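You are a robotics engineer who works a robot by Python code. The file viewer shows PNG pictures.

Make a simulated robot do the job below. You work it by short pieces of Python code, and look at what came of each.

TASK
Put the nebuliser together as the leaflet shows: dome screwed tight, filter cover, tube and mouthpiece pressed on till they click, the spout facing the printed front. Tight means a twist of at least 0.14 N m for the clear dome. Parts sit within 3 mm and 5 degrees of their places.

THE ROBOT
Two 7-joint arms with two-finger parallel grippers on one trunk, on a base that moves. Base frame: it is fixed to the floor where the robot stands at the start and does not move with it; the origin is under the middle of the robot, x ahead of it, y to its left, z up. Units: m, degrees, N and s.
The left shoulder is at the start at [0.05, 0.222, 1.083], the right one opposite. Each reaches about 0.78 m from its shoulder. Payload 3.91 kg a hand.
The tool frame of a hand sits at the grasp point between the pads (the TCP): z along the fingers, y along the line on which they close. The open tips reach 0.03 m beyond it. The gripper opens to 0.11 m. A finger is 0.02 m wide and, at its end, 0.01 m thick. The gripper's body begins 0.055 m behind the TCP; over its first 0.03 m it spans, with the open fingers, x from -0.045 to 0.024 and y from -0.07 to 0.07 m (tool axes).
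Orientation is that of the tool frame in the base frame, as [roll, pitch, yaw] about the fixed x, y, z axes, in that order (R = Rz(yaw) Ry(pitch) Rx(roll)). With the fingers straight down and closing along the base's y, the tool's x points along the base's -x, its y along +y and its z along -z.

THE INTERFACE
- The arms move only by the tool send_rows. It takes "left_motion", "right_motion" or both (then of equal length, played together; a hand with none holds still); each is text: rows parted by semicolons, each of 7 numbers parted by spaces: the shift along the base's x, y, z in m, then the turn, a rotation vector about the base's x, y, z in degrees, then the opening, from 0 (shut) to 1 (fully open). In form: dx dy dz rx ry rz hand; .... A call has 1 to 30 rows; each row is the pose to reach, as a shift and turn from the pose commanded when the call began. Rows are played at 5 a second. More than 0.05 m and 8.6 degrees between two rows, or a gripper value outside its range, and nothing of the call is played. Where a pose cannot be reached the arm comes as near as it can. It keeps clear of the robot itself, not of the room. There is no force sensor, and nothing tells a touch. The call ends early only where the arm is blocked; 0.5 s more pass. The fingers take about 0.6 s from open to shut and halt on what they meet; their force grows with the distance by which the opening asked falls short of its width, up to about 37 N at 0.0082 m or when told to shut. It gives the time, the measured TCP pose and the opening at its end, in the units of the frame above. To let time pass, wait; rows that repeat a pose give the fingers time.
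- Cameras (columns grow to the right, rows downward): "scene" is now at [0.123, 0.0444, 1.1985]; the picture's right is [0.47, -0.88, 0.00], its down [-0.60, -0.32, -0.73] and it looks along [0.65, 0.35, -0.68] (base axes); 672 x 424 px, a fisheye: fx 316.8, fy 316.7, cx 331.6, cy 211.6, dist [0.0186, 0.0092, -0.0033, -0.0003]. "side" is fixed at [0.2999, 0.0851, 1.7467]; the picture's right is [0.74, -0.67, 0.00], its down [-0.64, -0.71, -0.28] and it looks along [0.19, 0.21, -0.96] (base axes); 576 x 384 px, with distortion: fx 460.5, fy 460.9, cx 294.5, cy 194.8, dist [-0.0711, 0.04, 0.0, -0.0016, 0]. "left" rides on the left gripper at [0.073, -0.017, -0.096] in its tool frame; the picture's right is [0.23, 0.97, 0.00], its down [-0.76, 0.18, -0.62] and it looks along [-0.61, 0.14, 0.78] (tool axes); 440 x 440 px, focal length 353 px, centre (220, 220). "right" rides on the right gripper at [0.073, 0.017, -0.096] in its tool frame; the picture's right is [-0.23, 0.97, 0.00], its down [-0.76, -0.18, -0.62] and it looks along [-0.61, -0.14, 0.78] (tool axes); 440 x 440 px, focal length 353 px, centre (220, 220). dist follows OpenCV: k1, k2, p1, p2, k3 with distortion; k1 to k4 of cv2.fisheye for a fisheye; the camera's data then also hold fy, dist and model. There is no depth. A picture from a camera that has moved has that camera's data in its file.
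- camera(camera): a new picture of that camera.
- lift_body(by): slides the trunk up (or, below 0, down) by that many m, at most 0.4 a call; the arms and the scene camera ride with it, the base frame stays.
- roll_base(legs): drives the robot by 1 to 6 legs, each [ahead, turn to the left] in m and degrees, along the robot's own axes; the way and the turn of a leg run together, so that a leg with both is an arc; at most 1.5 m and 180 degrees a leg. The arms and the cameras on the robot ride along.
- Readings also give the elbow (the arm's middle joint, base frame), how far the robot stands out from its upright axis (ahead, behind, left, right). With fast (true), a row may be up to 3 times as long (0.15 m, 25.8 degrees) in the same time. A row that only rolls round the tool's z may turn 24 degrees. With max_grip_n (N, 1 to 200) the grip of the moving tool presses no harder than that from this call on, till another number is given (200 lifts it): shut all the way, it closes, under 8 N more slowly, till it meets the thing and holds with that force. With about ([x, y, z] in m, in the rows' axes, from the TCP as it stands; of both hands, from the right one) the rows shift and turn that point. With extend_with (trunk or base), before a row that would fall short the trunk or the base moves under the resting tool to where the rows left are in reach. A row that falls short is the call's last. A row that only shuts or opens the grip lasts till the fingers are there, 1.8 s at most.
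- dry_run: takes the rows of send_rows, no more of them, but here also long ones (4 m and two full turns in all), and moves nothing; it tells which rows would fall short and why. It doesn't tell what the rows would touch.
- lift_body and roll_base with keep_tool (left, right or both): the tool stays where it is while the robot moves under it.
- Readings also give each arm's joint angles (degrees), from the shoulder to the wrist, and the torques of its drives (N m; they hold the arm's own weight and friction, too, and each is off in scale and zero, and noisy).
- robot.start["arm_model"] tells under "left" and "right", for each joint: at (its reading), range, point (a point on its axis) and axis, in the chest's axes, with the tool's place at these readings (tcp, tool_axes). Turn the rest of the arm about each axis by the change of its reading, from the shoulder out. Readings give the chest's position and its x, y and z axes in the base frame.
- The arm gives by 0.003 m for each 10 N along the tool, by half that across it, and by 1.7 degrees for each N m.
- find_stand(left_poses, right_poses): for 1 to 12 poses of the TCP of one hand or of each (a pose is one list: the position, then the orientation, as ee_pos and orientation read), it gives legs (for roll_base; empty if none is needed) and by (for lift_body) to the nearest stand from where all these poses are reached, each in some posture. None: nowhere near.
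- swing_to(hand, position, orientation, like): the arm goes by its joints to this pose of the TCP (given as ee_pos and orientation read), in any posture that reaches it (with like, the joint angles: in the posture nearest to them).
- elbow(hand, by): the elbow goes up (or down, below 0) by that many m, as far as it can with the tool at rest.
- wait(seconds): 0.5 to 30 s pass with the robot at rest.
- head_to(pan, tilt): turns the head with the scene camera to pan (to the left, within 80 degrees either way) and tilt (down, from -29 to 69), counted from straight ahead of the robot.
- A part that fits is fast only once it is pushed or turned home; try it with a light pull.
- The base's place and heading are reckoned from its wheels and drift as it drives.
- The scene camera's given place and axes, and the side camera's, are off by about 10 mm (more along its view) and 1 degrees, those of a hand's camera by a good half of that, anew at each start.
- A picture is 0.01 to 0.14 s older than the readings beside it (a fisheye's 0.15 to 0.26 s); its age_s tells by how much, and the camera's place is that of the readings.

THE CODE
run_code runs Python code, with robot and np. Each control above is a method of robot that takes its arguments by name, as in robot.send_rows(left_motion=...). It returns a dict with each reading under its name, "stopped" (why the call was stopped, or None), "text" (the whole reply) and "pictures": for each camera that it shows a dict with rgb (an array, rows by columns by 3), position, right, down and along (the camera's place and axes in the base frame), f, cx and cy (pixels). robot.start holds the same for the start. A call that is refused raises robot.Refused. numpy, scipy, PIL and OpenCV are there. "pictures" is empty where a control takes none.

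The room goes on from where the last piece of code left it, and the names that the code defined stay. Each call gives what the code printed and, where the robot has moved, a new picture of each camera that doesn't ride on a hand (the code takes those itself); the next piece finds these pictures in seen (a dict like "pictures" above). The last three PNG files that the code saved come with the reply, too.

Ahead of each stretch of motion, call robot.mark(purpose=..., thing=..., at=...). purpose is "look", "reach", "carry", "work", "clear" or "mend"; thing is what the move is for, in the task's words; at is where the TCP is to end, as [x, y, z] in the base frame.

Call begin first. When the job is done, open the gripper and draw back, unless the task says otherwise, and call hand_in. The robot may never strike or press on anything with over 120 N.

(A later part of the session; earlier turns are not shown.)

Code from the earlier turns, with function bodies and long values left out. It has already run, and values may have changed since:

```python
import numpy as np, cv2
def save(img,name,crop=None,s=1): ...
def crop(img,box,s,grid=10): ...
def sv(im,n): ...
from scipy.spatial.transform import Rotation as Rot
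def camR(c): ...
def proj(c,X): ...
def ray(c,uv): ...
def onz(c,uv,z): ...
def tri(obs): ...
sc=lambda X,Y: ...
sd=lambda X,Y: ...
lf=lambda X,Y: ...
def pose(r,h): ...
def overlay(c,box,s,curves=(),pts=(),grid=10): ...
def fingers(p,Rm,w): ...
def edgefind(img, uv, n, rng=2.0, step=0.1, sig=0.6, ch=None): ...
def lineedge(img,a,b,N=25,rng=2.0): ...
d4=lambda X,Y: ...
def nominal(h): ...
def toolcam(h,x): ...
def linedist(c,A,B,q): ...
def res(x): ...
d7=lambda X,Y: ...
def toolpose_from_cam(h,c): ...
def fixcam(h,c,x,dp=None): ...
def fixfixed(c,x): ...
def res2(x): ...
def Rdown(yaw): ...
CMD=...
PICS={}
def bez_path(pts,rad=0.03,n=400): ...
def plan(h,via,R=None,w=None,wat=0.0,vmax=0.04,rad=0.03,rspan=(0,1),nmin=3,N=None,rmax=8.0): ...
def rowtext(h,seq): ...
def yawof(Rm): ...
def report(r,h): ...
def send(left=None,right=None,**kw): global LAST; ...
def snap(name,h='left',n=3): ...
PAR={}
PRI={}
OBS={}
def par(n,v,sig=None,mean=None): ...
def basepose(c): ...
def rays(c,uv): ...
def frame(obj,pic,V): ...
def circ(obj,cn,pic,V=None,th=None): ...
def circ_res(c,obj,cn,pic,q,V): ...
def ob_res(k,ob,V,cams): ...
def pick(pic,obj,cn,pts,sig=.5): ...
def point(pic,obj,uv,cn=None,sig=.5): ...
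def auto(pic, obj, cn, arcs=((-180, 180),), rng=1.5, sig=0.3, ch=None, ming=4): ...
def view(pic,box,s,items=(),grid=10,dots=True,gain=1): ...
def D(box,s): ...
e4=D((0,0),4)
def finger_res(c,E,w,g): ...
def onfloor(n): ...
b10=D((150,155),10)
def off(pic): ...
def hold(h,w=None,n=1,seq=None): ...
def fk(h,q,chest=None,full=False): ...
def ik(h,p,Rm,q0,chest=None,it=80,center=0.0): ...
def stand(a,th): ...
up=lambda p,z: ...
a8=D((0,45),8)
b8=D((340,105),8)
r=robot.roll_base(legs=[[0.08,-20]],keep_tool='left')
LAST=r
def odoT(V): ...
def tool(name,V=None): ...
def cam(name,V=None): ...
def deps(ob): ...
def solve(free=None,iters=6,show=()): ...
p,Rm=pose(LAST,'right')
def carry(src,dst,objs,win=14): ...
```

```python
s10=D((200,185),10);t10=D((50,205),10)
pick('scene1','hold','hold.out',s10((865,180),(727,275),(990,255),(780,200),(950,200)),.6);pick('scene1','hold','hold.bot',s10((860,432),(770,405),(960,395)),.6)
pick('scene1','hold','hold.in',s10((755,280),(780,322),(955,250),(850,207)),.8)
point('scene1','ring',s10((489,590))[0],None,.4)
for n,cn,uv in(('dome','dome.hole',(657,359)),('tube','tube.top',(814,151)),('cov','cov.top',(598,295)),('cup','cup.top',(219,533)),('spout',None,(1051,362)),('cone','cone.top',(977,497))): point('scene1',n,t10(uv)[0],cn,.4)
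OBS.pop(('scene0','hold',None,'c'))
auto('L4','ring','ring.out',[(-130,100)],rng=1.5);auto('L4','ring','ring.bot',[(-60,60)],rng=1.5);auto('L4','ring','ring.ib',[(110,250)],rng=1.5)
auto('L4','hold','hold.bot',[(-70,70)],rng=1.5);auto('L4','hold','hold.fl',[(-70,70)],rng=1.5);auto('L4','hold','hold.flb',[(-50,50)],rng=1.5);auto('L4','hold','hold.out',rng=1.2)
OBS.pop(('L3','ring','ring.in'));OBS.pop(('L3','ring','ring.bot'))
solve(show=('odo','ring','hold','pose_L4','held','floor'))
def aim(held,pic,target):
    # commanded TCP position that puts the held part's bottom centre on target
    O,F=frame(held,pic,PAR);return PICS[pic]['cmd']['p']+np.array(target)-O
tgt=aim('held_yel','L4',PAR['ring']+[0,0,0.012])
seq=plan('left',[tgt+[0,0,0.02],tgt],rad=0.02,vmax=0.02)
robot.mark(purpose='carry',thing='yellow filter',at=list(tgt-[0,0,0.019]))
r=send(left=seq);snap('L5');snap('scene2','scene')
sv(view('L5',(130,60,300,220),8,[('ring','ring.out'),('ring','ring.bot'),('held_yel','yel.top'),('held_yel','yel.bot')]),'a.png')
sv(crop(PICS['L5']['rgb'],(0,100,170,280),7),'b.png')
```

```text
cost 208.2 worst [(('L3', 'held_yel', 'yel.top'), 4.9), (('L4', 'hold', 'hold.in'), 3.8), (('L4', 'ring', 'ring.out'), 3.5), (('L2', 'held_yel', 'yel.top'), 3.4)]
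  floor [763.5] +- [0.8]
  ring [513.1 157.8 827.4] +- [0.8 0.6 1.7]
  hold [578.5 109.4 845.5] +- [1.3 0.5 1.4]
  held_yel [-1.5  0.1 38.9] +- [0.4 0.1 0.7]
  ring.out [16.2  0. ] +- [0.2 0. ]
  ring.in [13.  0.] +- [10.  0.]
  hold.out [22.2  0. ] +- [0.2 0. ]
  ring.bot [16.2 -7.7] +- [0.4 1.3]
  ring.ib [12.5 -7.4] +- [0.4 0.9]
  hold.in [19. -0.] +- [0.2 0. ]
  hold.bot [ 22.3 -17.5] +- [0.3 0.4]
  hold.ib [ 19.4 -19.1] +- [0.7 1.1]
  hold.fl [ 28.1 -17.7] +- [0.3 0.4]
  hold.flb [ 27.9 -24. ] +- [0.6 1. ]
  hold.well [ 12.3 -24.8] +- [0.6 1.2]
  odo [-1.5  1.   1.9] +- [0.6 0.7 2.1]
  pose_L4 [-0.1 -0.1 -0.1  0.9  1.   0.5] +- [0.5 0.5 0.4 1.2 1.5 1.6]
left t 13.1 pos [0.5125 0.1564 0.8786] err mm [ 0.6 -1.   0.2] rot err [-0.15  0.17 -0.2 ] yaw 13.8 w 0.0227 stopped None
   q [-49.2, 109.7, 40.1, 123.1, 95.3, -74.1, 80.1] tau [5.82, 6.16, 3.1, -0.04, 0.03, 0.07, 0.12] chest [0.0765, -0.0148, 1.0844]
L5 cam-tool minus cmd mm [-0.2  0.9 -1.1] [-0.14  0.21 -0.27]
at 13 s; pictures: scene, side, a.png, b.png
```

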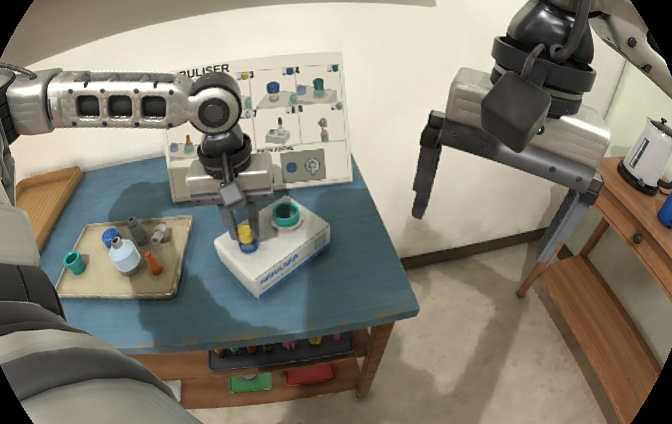

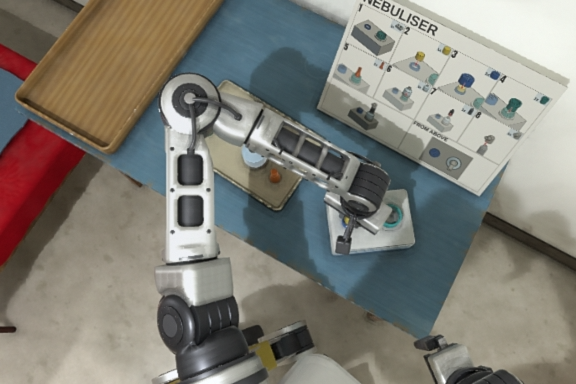

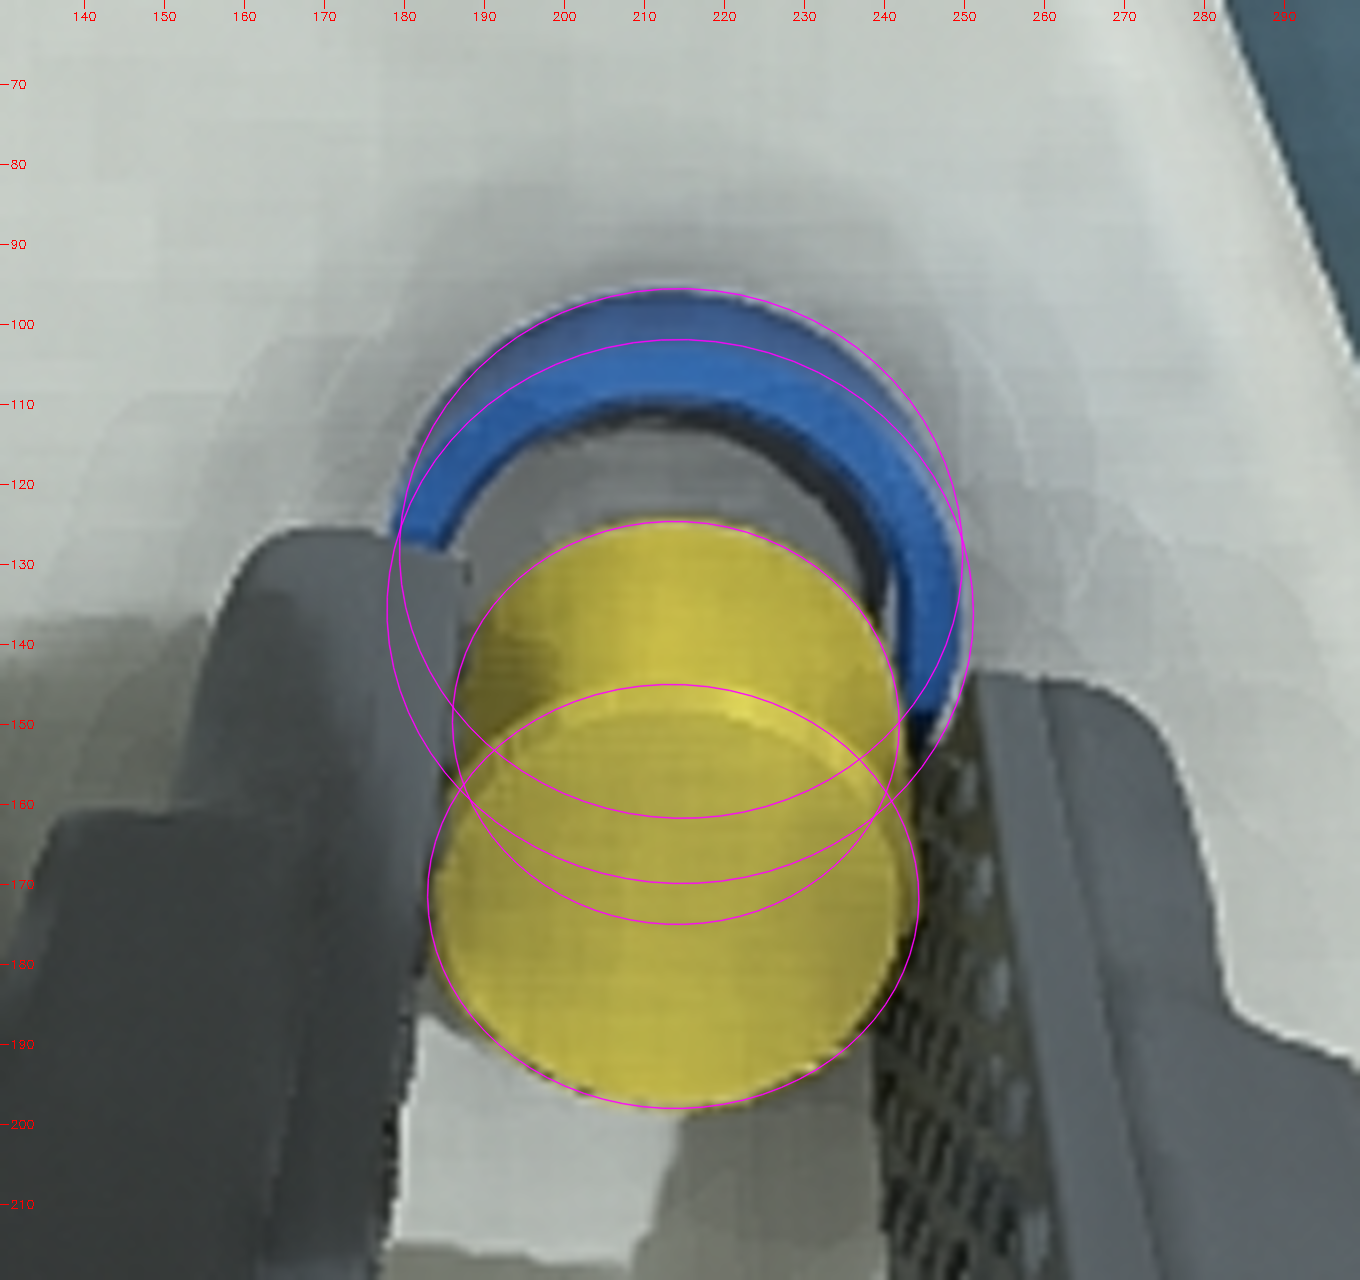

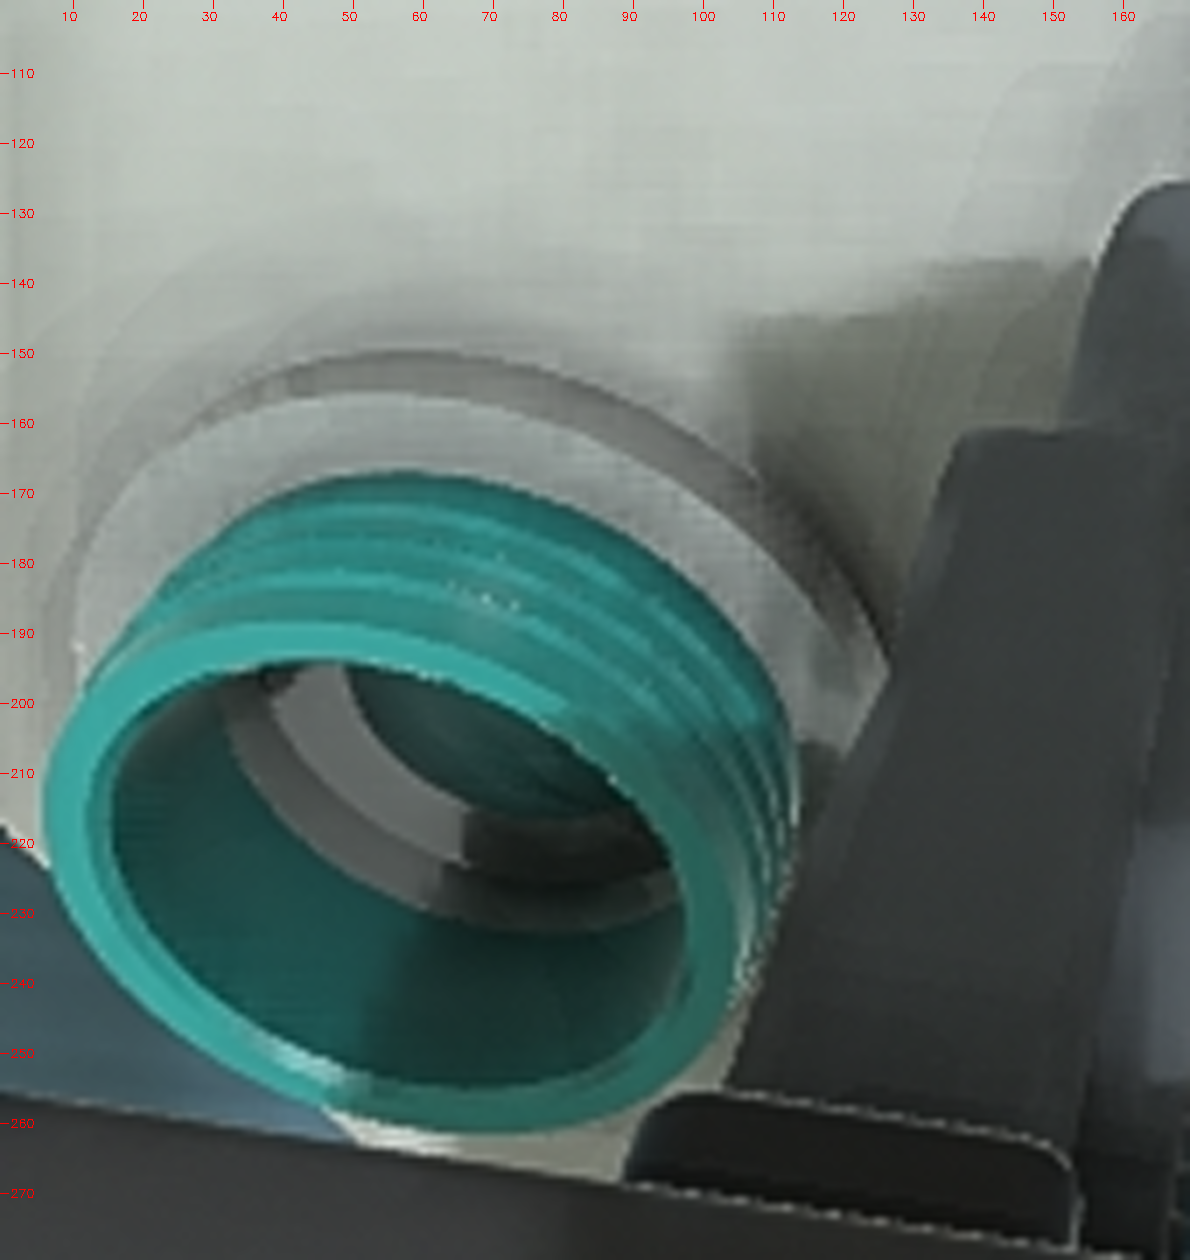

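```python
h7=D((0,100),7);r8=D((130,60),8)
pick('L5','hold','hold.out',h7((310,620),(130,665),(45,810),(130,990),(330,1105),(500,1135),(680,1075),(728,930),(560,700)))
pick('L5','hold','hold.bot',h7((410,470),(600,525),(750,660),(280,505)))
pick('L5','ring','ring.bot',r8((670,290),(520,335),(420,440),(840,345),(930,450)));pick('L5','ring','ring.out',r8((670,343),(500,405),(392,525),(962,600),(945,700),(860,410)),.7)
solve(free=['pose_L5','hold','ring'])
auto('L5','hold','hold.out',[(-180,180)],rng=1.2);auto('L5','hold','hold.bot',[(-55,60)]);auto('L5','hold','hold.fl',[(-70,45)]);auto('L5','hold','hold.flb',[(-35,40)]);auto('L5','hold','hold.in',[(-70,70)]);auto('L5','hold','hold.ib',[(130,230)])
auto('L5','ring','ring.bot',[(-75,75)]);auto('L5','ring','ring.out',[(-40,40)],ch=None);auto('L5','held_yel','yel.bot',[(-60,60)])
solve(show=('odo','ring','hold','pose_L5','held','floor','mount_left'))
O,F=frame('held_yel','L5',PAR);print('ring minus filter',(PAR['ring']-O)*1e3, off('L5'))
sv(view('L5',(0,80,300,280),5,[('ring','ring.out'),('ring','ring.bot'),('held_yel','yel.bot')]+[('hold',k) for k in('hold.out','hold.bot','hold.fl','hold.flb','hold.ib','hold.well')]),'a.png')
```

```text
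cost 87.3 worst [(('L5', 'hold', 'hold.bot'), 3.7), (('L4', 'hold', 'hold.in'), 3.7), (('L4', 'ring', 'ring.out'), 3.4), (('L5', 'hold', 'hold.out'), 3.4)]
cost 238.8 worst [(('L3', 'held_yel', 'yel.top'), 4.9), (('L4', 'hold', 'hold.in'), 3.8), (('L4', 'ring', 'ring.out'), 3.5), (('L2', 'held_yel', 'yel.top'), 3.4)]
  mount_left [-5.5  2.3  2.1 -6.1 -2.8 -1.3] +- [0.3 0.2 0.3 1.1 1.9 1.4]
  floor [763.5] +- [0.7]
  ring [512.8 157.5 828.5] +- [0.7 0.4 1.4]
  hold [578.8 109.  845.3] +- [1.1 0.4 1.2]
  held_yel [-1.5  0.1 38.8] +- [0.4 0.1 0.7]
  ring.out [16.1  0. ] +- [0.1 0. ]
  ring.in [13.  0.] +- [10.  0.]
  hold.out [22.2  0. ] +- [0.2 0. ]
  ring.bot [16.  -8.1] +- [0.2 0.6]
  ring.ib [12.4 -7.4] +- [0.3 0.9]
  hold.in [19.1 -0. ] +- [0.2 0. ]
  hold.bot [ 22.3 -17.6] +- [0.2 0.3]
  hold.ib [ 19.1 -18.6] +- [0.5 0.6]
  hold.fl [ 28.2 -17.7] +- [0.3 0.3]
  hold.flb [ 28.1 -23.7] +- [0.4 0.7]
  hold.well [ 12.4 -24.8] +- [0.6 1.2]
  odo [-1.3  0.8  1.4] +- [0.6 0.6 2. ]
  pose_L5 [-0.2  0.5 -0.2  0.1  0.6  1.2] +- [0.4 0.4 0.4 1.6 1.6 1.5]
ring minus filter [ -0.2941  -0.764  -10.4085] [-0.      0.0005 -0.0006]
at 13 s; pictures: a.png
```

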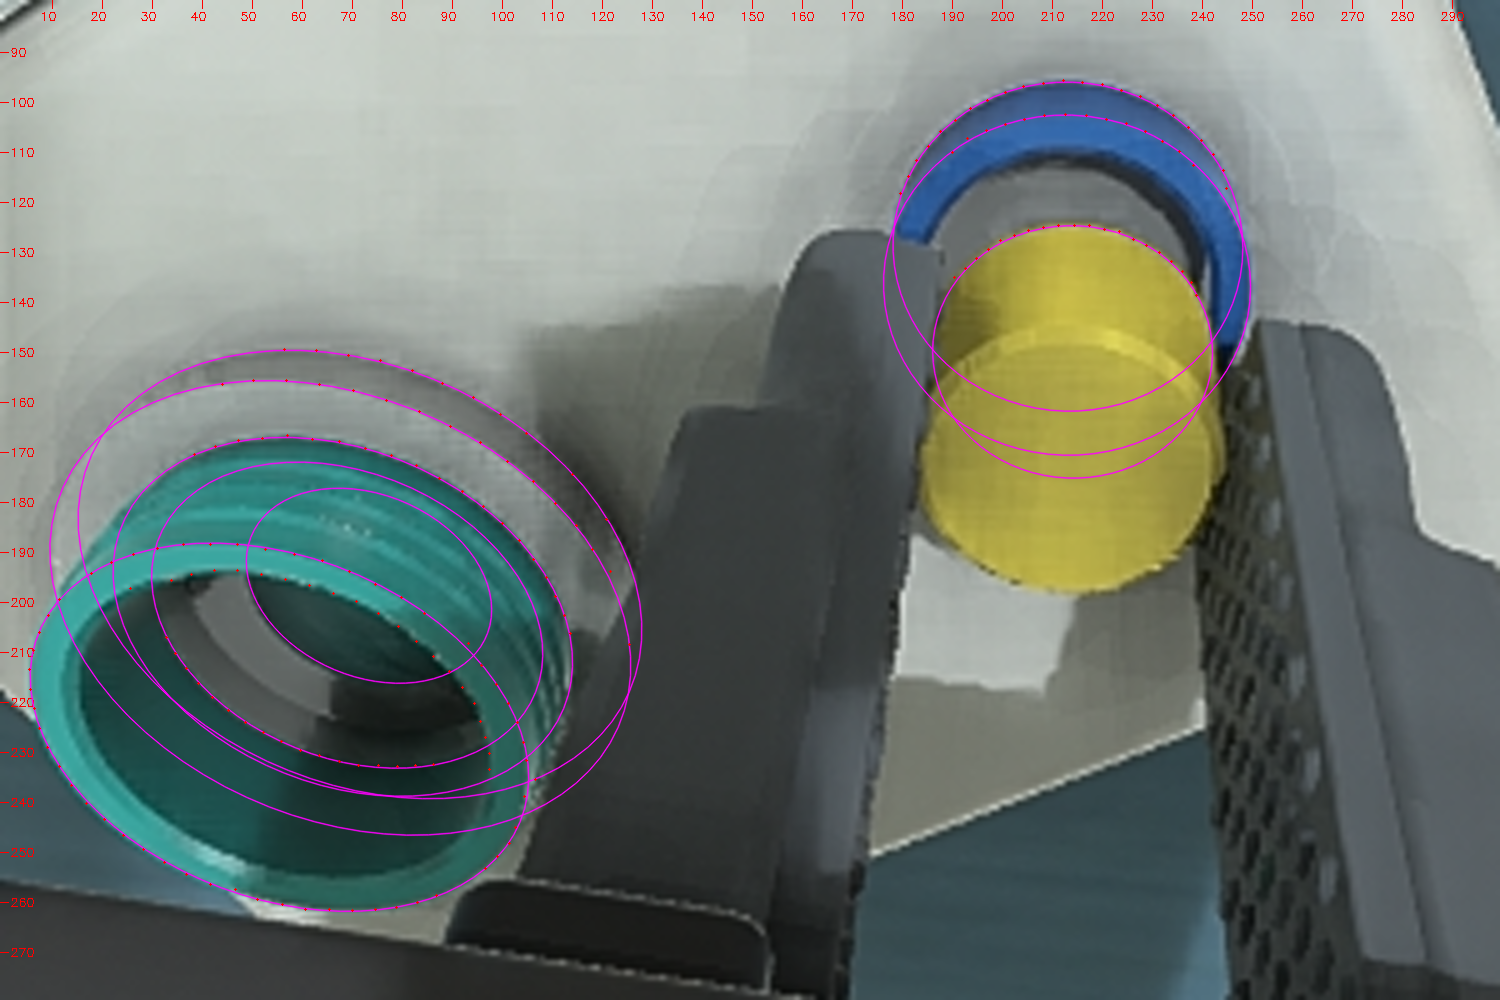

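```python
tgt=aim('held_yel','L5',PAR['ring']+[0,0,-0.0075])
seq=plan('left',[tgt+[0,0,0.013],tgt],rad=0.003,vmax=0.006)
robot.mark(purpose='carry',thing='yellow filter',at=list(tgt))
r=send(left=seq);snap('L6')
sv(view('L6',(130,80,300,220),8,[('ring','ring.out'),('ring','ring.bot'),('held_yel','yel.top')]),'a.png')
```

```text
left t 14.6 pos [0.5123 0.1579 0.8611] err mm [0.7 1.3 0.6] rot err [-0.12  0.07 -0.2 ] yaw 13.8 w 0.0227 stopped None
   q [-49.2, 112.0, 35.4, 122.8, 93.9, -69.1, 80.8] tau [5.08, 6.78, 2.77, -0.28, 0.05, 0.25, 0.17] chest [0.0767, -0.0128, 1.0851]
L6 cam-tool minus cmd mm [ 1.7 -0.2  0.4] [-0.1   0.08 -0.16]
at 15 s; pictures: scene, side, a.png
```

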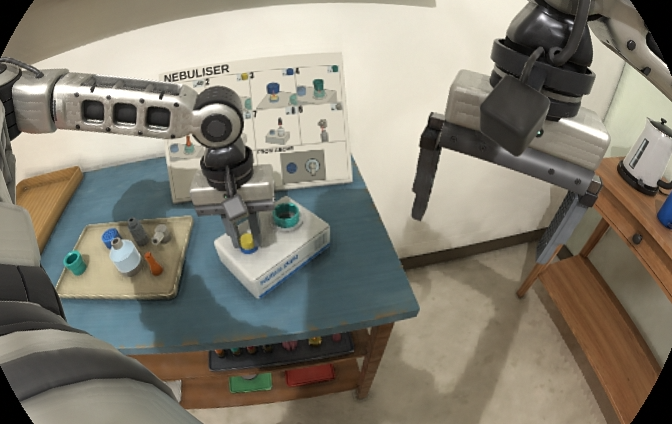

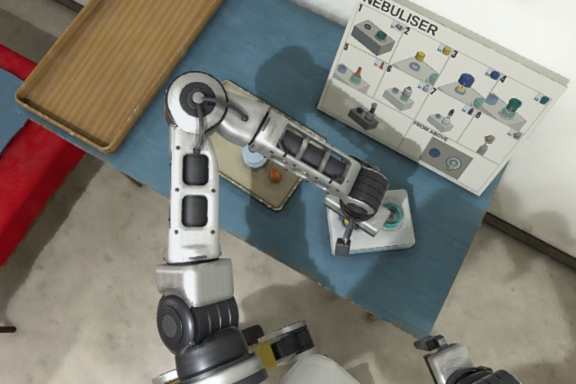

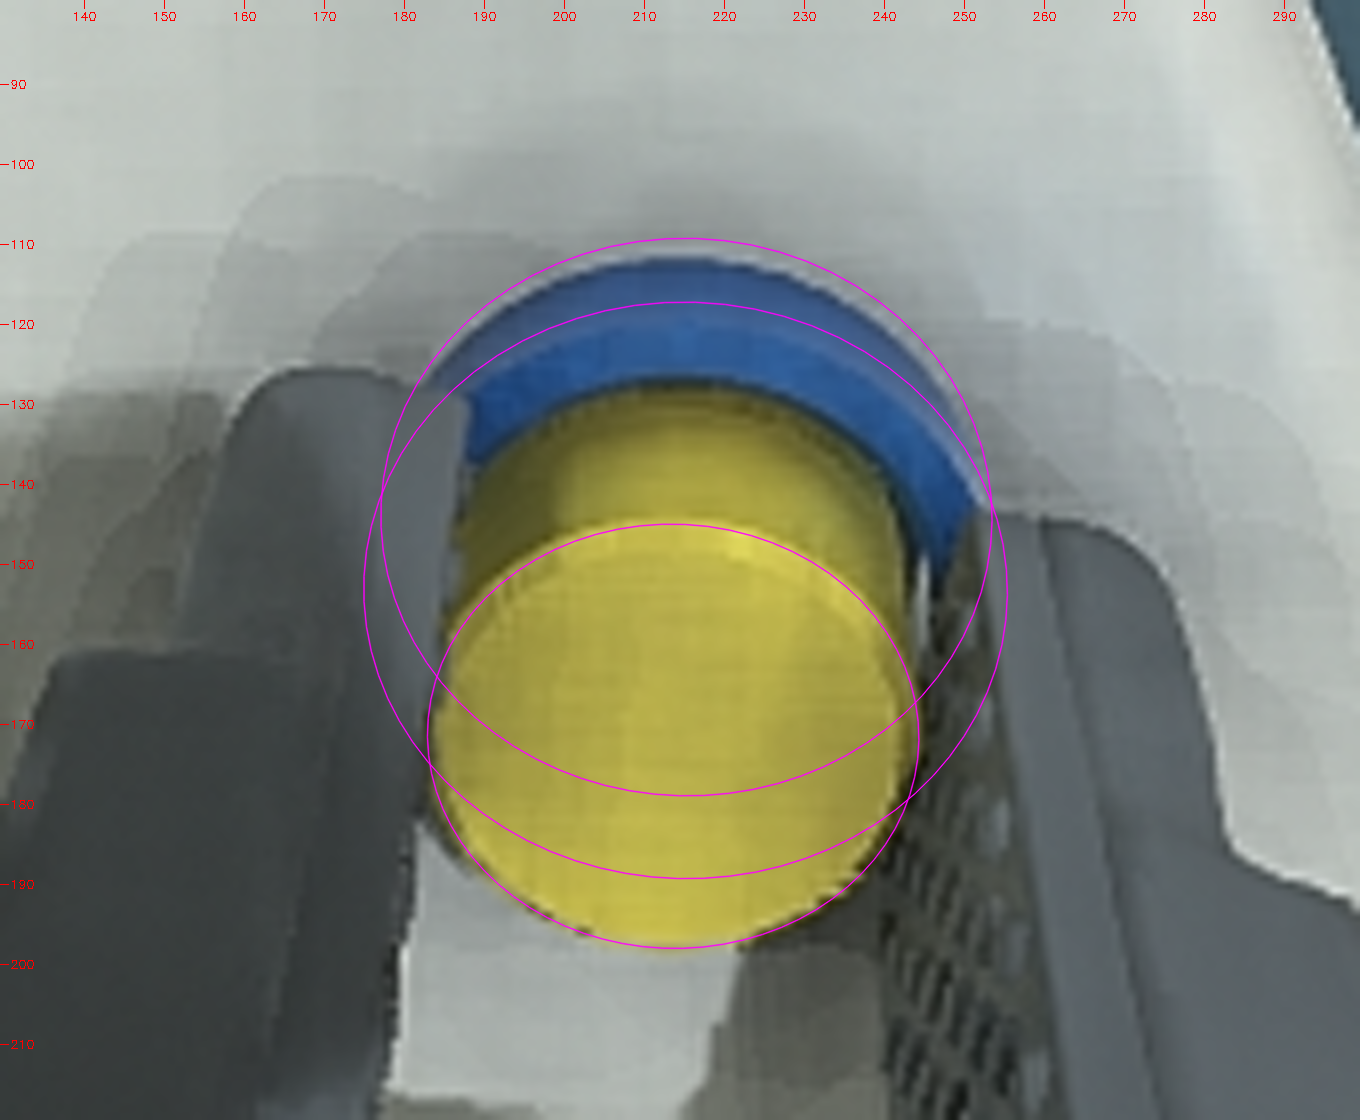

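```python
def check(**k):
    t=robot.dry_run(**{h+'_motion':rowtext(h,s) for h,s in k.items()})['text']
    if t!='every row is in reach': raise Exception(t)
robot.mark(purpose='clear',thing='yellow filter',at=list(CMD['left']['p']))
r=send(left=hold('left',0.06))
snap('L7')
p=CMD['left']['p'];cv_=PAR['cov']
tgt=np.array([cv_[0],cv_[1],0.86])
seq=plan('left',[p+[0,0,0.05],[cv_[0],cv_[1],0.91],tgt],rad=[0.04,0.04]);check(left=seq)
robot.mark(purpose='reach',thing='filter cover',at=[cv_[0],cv_[1],0.80])
r=send(left=seq);snap('L8')
sv(view('L7',(130,80,300,220),6,[('ring','ring.out'),('held_yel','yel.top')]),'a.png')
sv(view('L8',(0,0,440,330),4,[('cov','cov.top'),('cov','cov.bot'),('tube','tube.top'),('dome','dome.top'),('cup','cup.top')],grid=20),'b.png')
```

```text
left t 15.1 pos [0.5131 0.1565 0.8598] err mm [ 1.5 -0.1 -0.7] rot err [-0.02  0.1  -0.2 ] yaw 13.8 w 0.0598 stopped None
   q [-49.3, 112.0, 35.4, 122.8, 93.8, -69.0, 80.9] tau [5.66, 6.66, 3.2, -0.28, 0.06, 0.07, 0.08] chest [0.0769, -0.0128, 1.0849]
L7 cam-tool minus cmd mm [ 1.1  0.2 -1.2] [-0.04  0.07 -0.19]
left t 18.4 pos [0.5193 0.4975 0.859 ] err mm [ 0.9 -0.4 -1. ] rot err [-0.02  0.1  -0.3 ] yaw 13.7 w 0.0598 stopped None
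   q [-43.2, 66.5, 57.7, 86.7, 72.2, -100.7, 10.5] tau [1.65, 13.01, 3.2, 1.42, 0.14, 0.0, 0.16] chest [0.0765, -0.0134, 1.0856]
L8 cam-tool minus cmd mm [ 0.2 -1.3  0.2] [-0.07  0.22 -0.23]
at 18 s; pictures: scene, side, a.png, b.png
```

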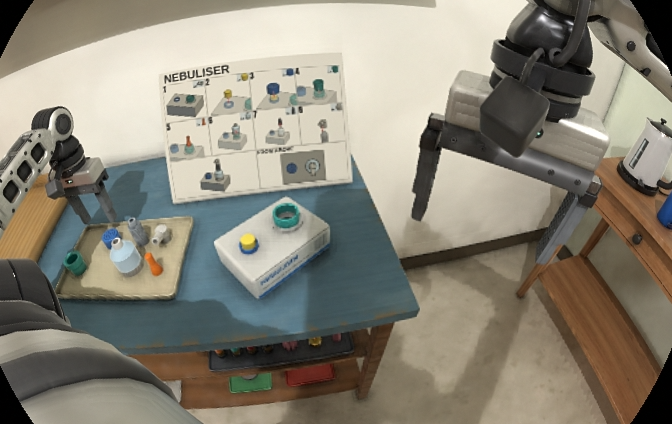

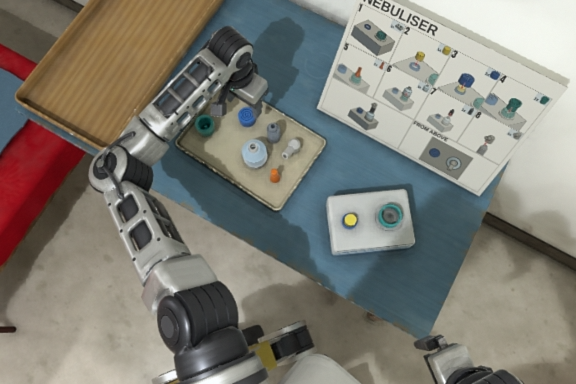

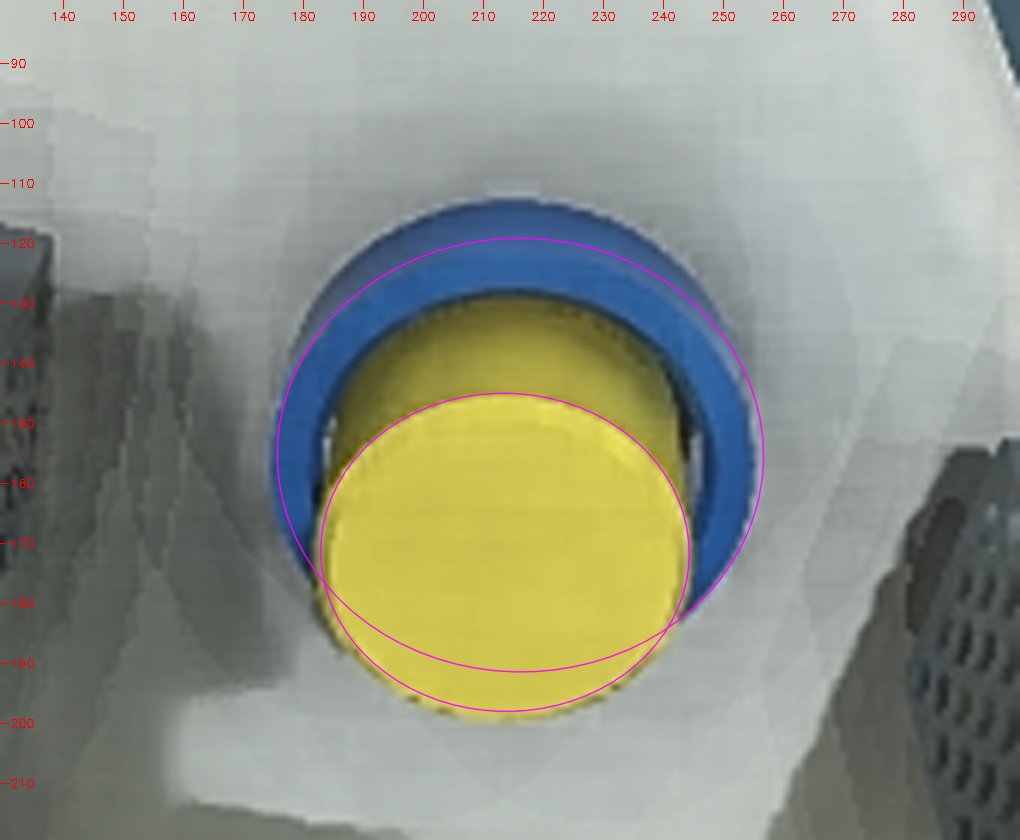

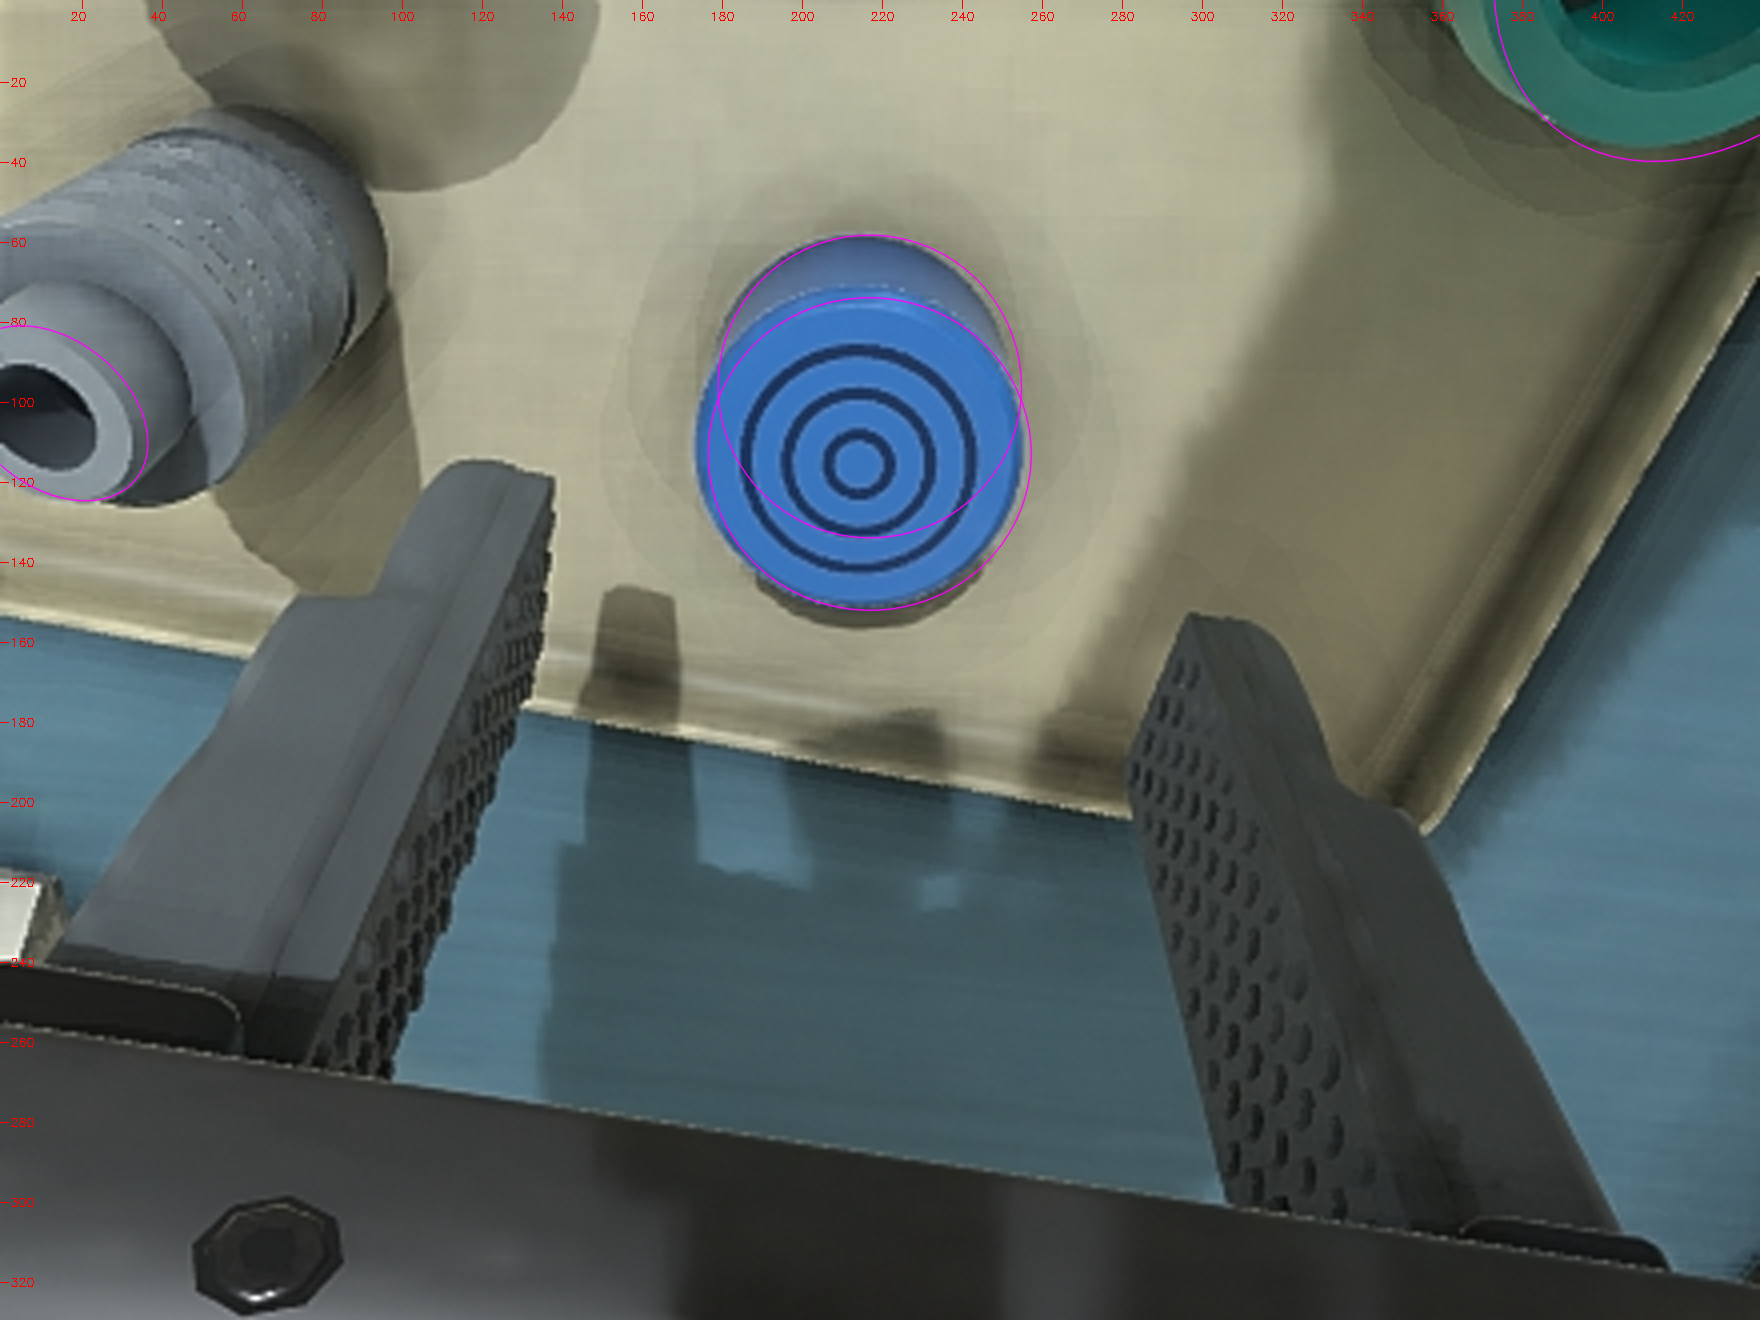

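```python
par('cov.r3',[.0138,.0237]);par('cov.mid',[.0203,.02])
point('L8','cov',e4((859,464))[0],'cov.top',.3)
pick('L8','cov','cov.r3',e4((859,350),(745,460),(971,460),(859,569)));pick('L0','cov','cov.r3',b10((1375,795),(1260,890),(1494,870),(1375,966)))
pick('L8','cov','cov.bot',e4((860,235),(770,268),(950,268)));pick('L8','cov','cov.mid',e4((860,287),(770,312),(950,312),(696,440),(1022,440)))
pick('L8','tube','tube.top',e4((133,440),(75,499),(90,358),(10,327)));pick('L8','tube','tube.bot',e4((250,103),(340,160),(387,265)));pick('L8','tube','tube.sh',e4((245,420),(190,290),(70,228),(160,505)))
pick('L8','tube','tube.mid',e4((190,128),(290,180),(353,300)),.8)
pick('L8','cup','cup.top',e4((1650,147),(1545,115),(1488,30),(1750,122)))
pick('L7','ring','ring.bot',D((130,80),6)((515,200),(400,232),(630,232)));pick('L7','ring','ring.out',D((130,80),6)((272,460),(755,460),(720,580),(300,570)))
solve(show=('cov','tube ','cup '))
auto('L8','cov','cov.bot',[(-60,60)]);auto('L8','tube','tube.bot',[(-70,70)]);auto('L8','tube','tube.top',[(60,180)]);auto('L7','ring','ring.bot',[(-65,65)])
auto('L8','cov','cov.mid',[(70,110),(250,290)])
solve(show=('cov','tube','cup','odo','pose_L8','floor','ring'))
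errs=[Rot.from_matrix(tool(n)[1]@PICS[n]['cmd']['R'].T).as_rotvec() for n in('L4','L5','L6','L7','L8')];print(np.degrees(np.mean(errs,0)))
CMD['left']['R']=Rot.from_rotvec(np.mean(errs,0)).as_matrix()@CMD['left']['R']
print(off('L8'))
tgt=np.array([*PAR['cov'][:2],PAR['floor'][0]+0.0365])-off('L8')
seq=plan('left',[tgt],R=Rdown(14),vmax=0.025);seq+=hold('left',0,1,seq);check(left=seq)
robot.mark(purpose='reach',thing='filter cover',at=list(tgt))
r=send(left=seq,max_grip_n=35);snap('L9')
sv(view('L9',(100,70,340,270),6,[('cov','cov.top'),('cov','cov.bot'),('cov','cov.r3')]),'a.png')
```

```text
cost 266.4 worst [(('L3', 'held_yel', 'yel.top'), 5.0), (('L4', 'hold', 'hold.in'), 3.9), (('L4', 'ring', 'ring.out'), 3.5), (('L2', 'held_yel', 'yel.top'), 3.4)]
  cov [518.6 497.1 763.9] +- [0.6 0.6 0.6]
  cov.bot [20.2 -0. ] +- [0.3 0. ]
  cov.top [19.7 23.6] +- [0.3 0.5]
  cov.r3 [13.8 23.8] +- [0.1 0.7]
  cov.mid [20.1 21. ] +- [0.2 0.9]
few edges L8 tube tube.top
cost 265.7 worst [(('L3', 'held_yel', 'yel.top'), 5.0), (('L4', 'hold', 'hold.in'), 3.9), (('L4', 'ring', 'ring.out'), 3.5), (('L2', 'held_yel', 'yel.top'), 3.4)]
  floor [763.9] +- [0.6]
  cup [431.5 540.3 764. ] +- [0.6 0.7 0.6]
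  cup.bot [17.1  0. ] +- [0.4 0. ]
  cup.top [20.9 35.8] +- [0.2 0.5]
  cup.in [16.1 35.4] +- [0.2 0.5]
  cup.fl [20.2 22.5] +- [0.5 0.8]
  cov [518.6 497.1 763.8] +- [0.6 0.6 0.6]
  cov.bot [20.3 -0. ] +- [0.2 0. ]
  cov.top [19.7 23.5] +- [0.3 0.4]
  tube [534.3 421.4 763.9] +- [0.5 0.5 0.6]
  tube.top [ 8.  61.4] +- [0.1 0.4]
  tube.sh [13.9 49.7] +- [0.1 0.5]
  ring [513.  157.3 829. ] +- [0.6 0.4 1.2]
  ring.out [16.  0.] +- [0.1 0. ]
  ring.in [13.  0.] +- [10.  0.]
  ring.bot [15.9 -8.3] +- [0.2 0.5]
  ring.ib [12.4 -7.4] +- [0.3 0.9]
  tube.bot [15.  0.] +- [0.1 0. ]
  tube.mid [14.7 14. ] +- [0.3 0.7]
  odo [-0.9  0.4  1.7] +- [0.5 0.5 1.6]
  pose_L8 [-0.2  0.4  0.1 -0.1  0.1 -0.6] +- [0.5 0.5 0.4 1.5 1.6 1.6]
  cov.r3 [13.8 23.7] +- [0.1 0.6]
  cov.mid [20.1 21.9] +- [0.1 1. ]
[-0.0832  0.1448 -0.2067]
[ 0.0004 -0.0005 -0.0003]
left t 20.5 pos [0.5188 0.4967 0.7993] err mm [ 0.6 -0.8 -1.4] rot err [-0.12  0.07 -0.2 ] yaw 13.8 w 0.0391 stopped None
   q [-41.3, 64.7, 47.1, 84.0, 71.2, -90.9, 9.9] tau [2.06, 14.26, 3.5, 1.27, 0.05, 0.02, 0.08] chest [0.0765, -0.0134, 1.0856]
L9 cam-tool minus cmd mm [ 0.2 -1.  -2.5] [-0.11  0.09 -0.16]
at 21 s; pictures: scene, side, a.png
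```

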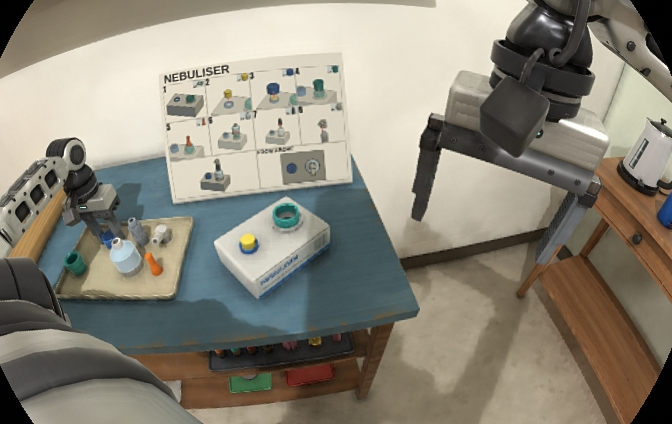

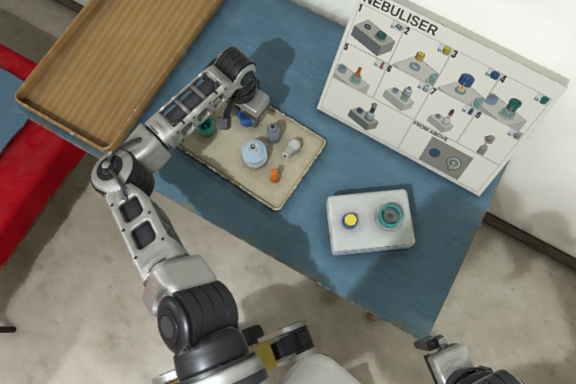

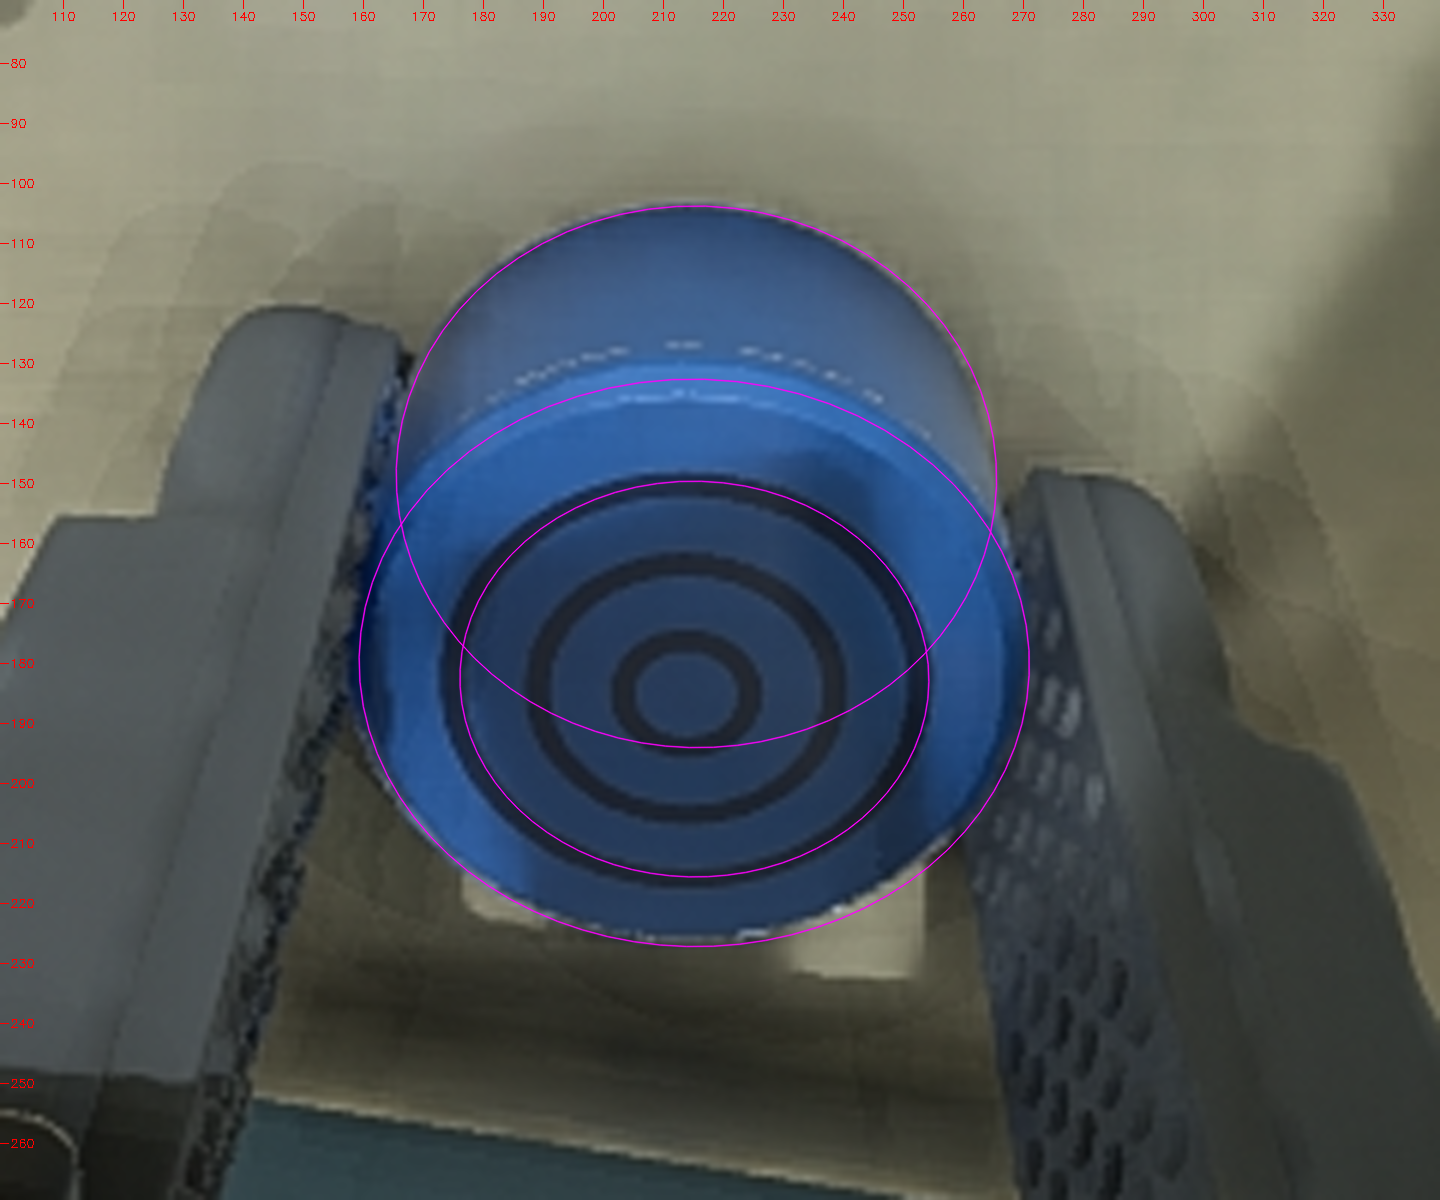

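```python
g6=D((100,70),6)
par('held_cov',[0,0,.035])
point('L9','held_cov',g6((687,692))[0],'cov.r3',.3);OBS.pop(('L8','cov','cov.top','c'));point('L8','cov',e4((859,464))[0],'cov.r3',.3)
pick('L9','held_cov','cov.r3',g6((687,484),(453,675),(919,675),(687,877)))
pick('L9','held_cov','cov.bot',g6((688,205),(500,272),(880,275)))
def onfloor_held(n,pic): OBS[('floor',n)]=dict(kind='fn',pic=pic,deps=[n,'floor'],fn=lambda c,V:np.array([(frame(n,pic,V)[0][2]-V['floor'][0])/.0003]))
onfloor_held('held_cov','L9')
solve(free=['held_cov','pose_L9'])
auto('L9','held_cov','cov.bot',[(-65,65)])
solve(show=('held_cov','cov','pose_L9'))
O,F=frame('held_cov','L9',PAR);print(O,off('L9'))
p=CMD['left']['p'];Rm=CMD['left']['R']
tgt=np.r_[PAR['ring'][:2],0.846]-Rm@PAR['held_cov']-np.array([0.0003,0.0003,-0.0005])
seq=plan('left',[[p[0],p[1],0.905],[tgt[0],tgt[1],0.905],tgt],rad=[0.04,0.02]);check(left=seq)
robot.mark(purpose='carry',thing='filter cover',at=list(tgt-[0,0,0.024]))
r=send(left=seq);snap('L10')
sv(view('L10',(0,60,320,280),5,[('ring','ring.out'),('ring','ring.bot'),('held_cov','cov.bot'),('held_cov','cov.r3'),('hold','hold.out'),('hold','hold.bot')]),'a.png')
```

```text
cost 4.3 worst [(('L9', 'held_cov', 'cov.bot'), 1.8), (('L9', 'held_cov', 'cov.r3', 'c'), 0.7), (('L9', 'held_cov', 'cov.r3'), 0.4), (('floor', 'held_cov'), 0.4)]
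cost 267.7 worst [(('L3', 'held_yel', 'yel.top'), 5.0), (('L4', 'hold', 'hold.in'), 3.9), (('L4', 'ring', 'ring.out'), 3.5), (('L2', 'held_yel', 'yel.top'), 3.4)]
  cov [518.6 497.1 763.8] +- [0.6 0.5 0.6]
  cov.bot [20.3 -0. ] +- [0.2 0. ]
  cov.top [19.7 23.6] +- [0.3 0.4]
  cov.r3 [13.8 23.7] +- [0.1 0.4]
  cov.mid [20.1 21.9] +- [0.1 0.9]
  pose_L9 [ 0.  0.  0.  0. -0.  0.] +- [0.6 0.6 0.5 1.7 1.7 1.7]
  held_cov [-0.3  0.1 34.9] +- [0.4 0.1 0.7]
[0.5188 0.4966 0.7639] [ 0.0004 -0.0009 -0.002 ]
left t 23.8 pos [0.5109 0.1566 0.8811] err mm [-1.5 -0.2 -0.3] rot err [-0.12  0.07 -0.2 ] yaw 13.8 w 0.0391 stopped None
   q [-50.1, 109.5, 41.3, 123.2, 95.0, -74.5, 80.5] tau [5.96, 6.24, 3.31, -0.31, -0.01, 0.09, 0.02] chest [0.0758, -0.0146, 1.0855]
L10 cam-tool minus cmd mm [-0.8  0.7 -2. ] [-0.11  0.17 -0.2 ]
at 24 s; pictures: scene, side, a.png
```

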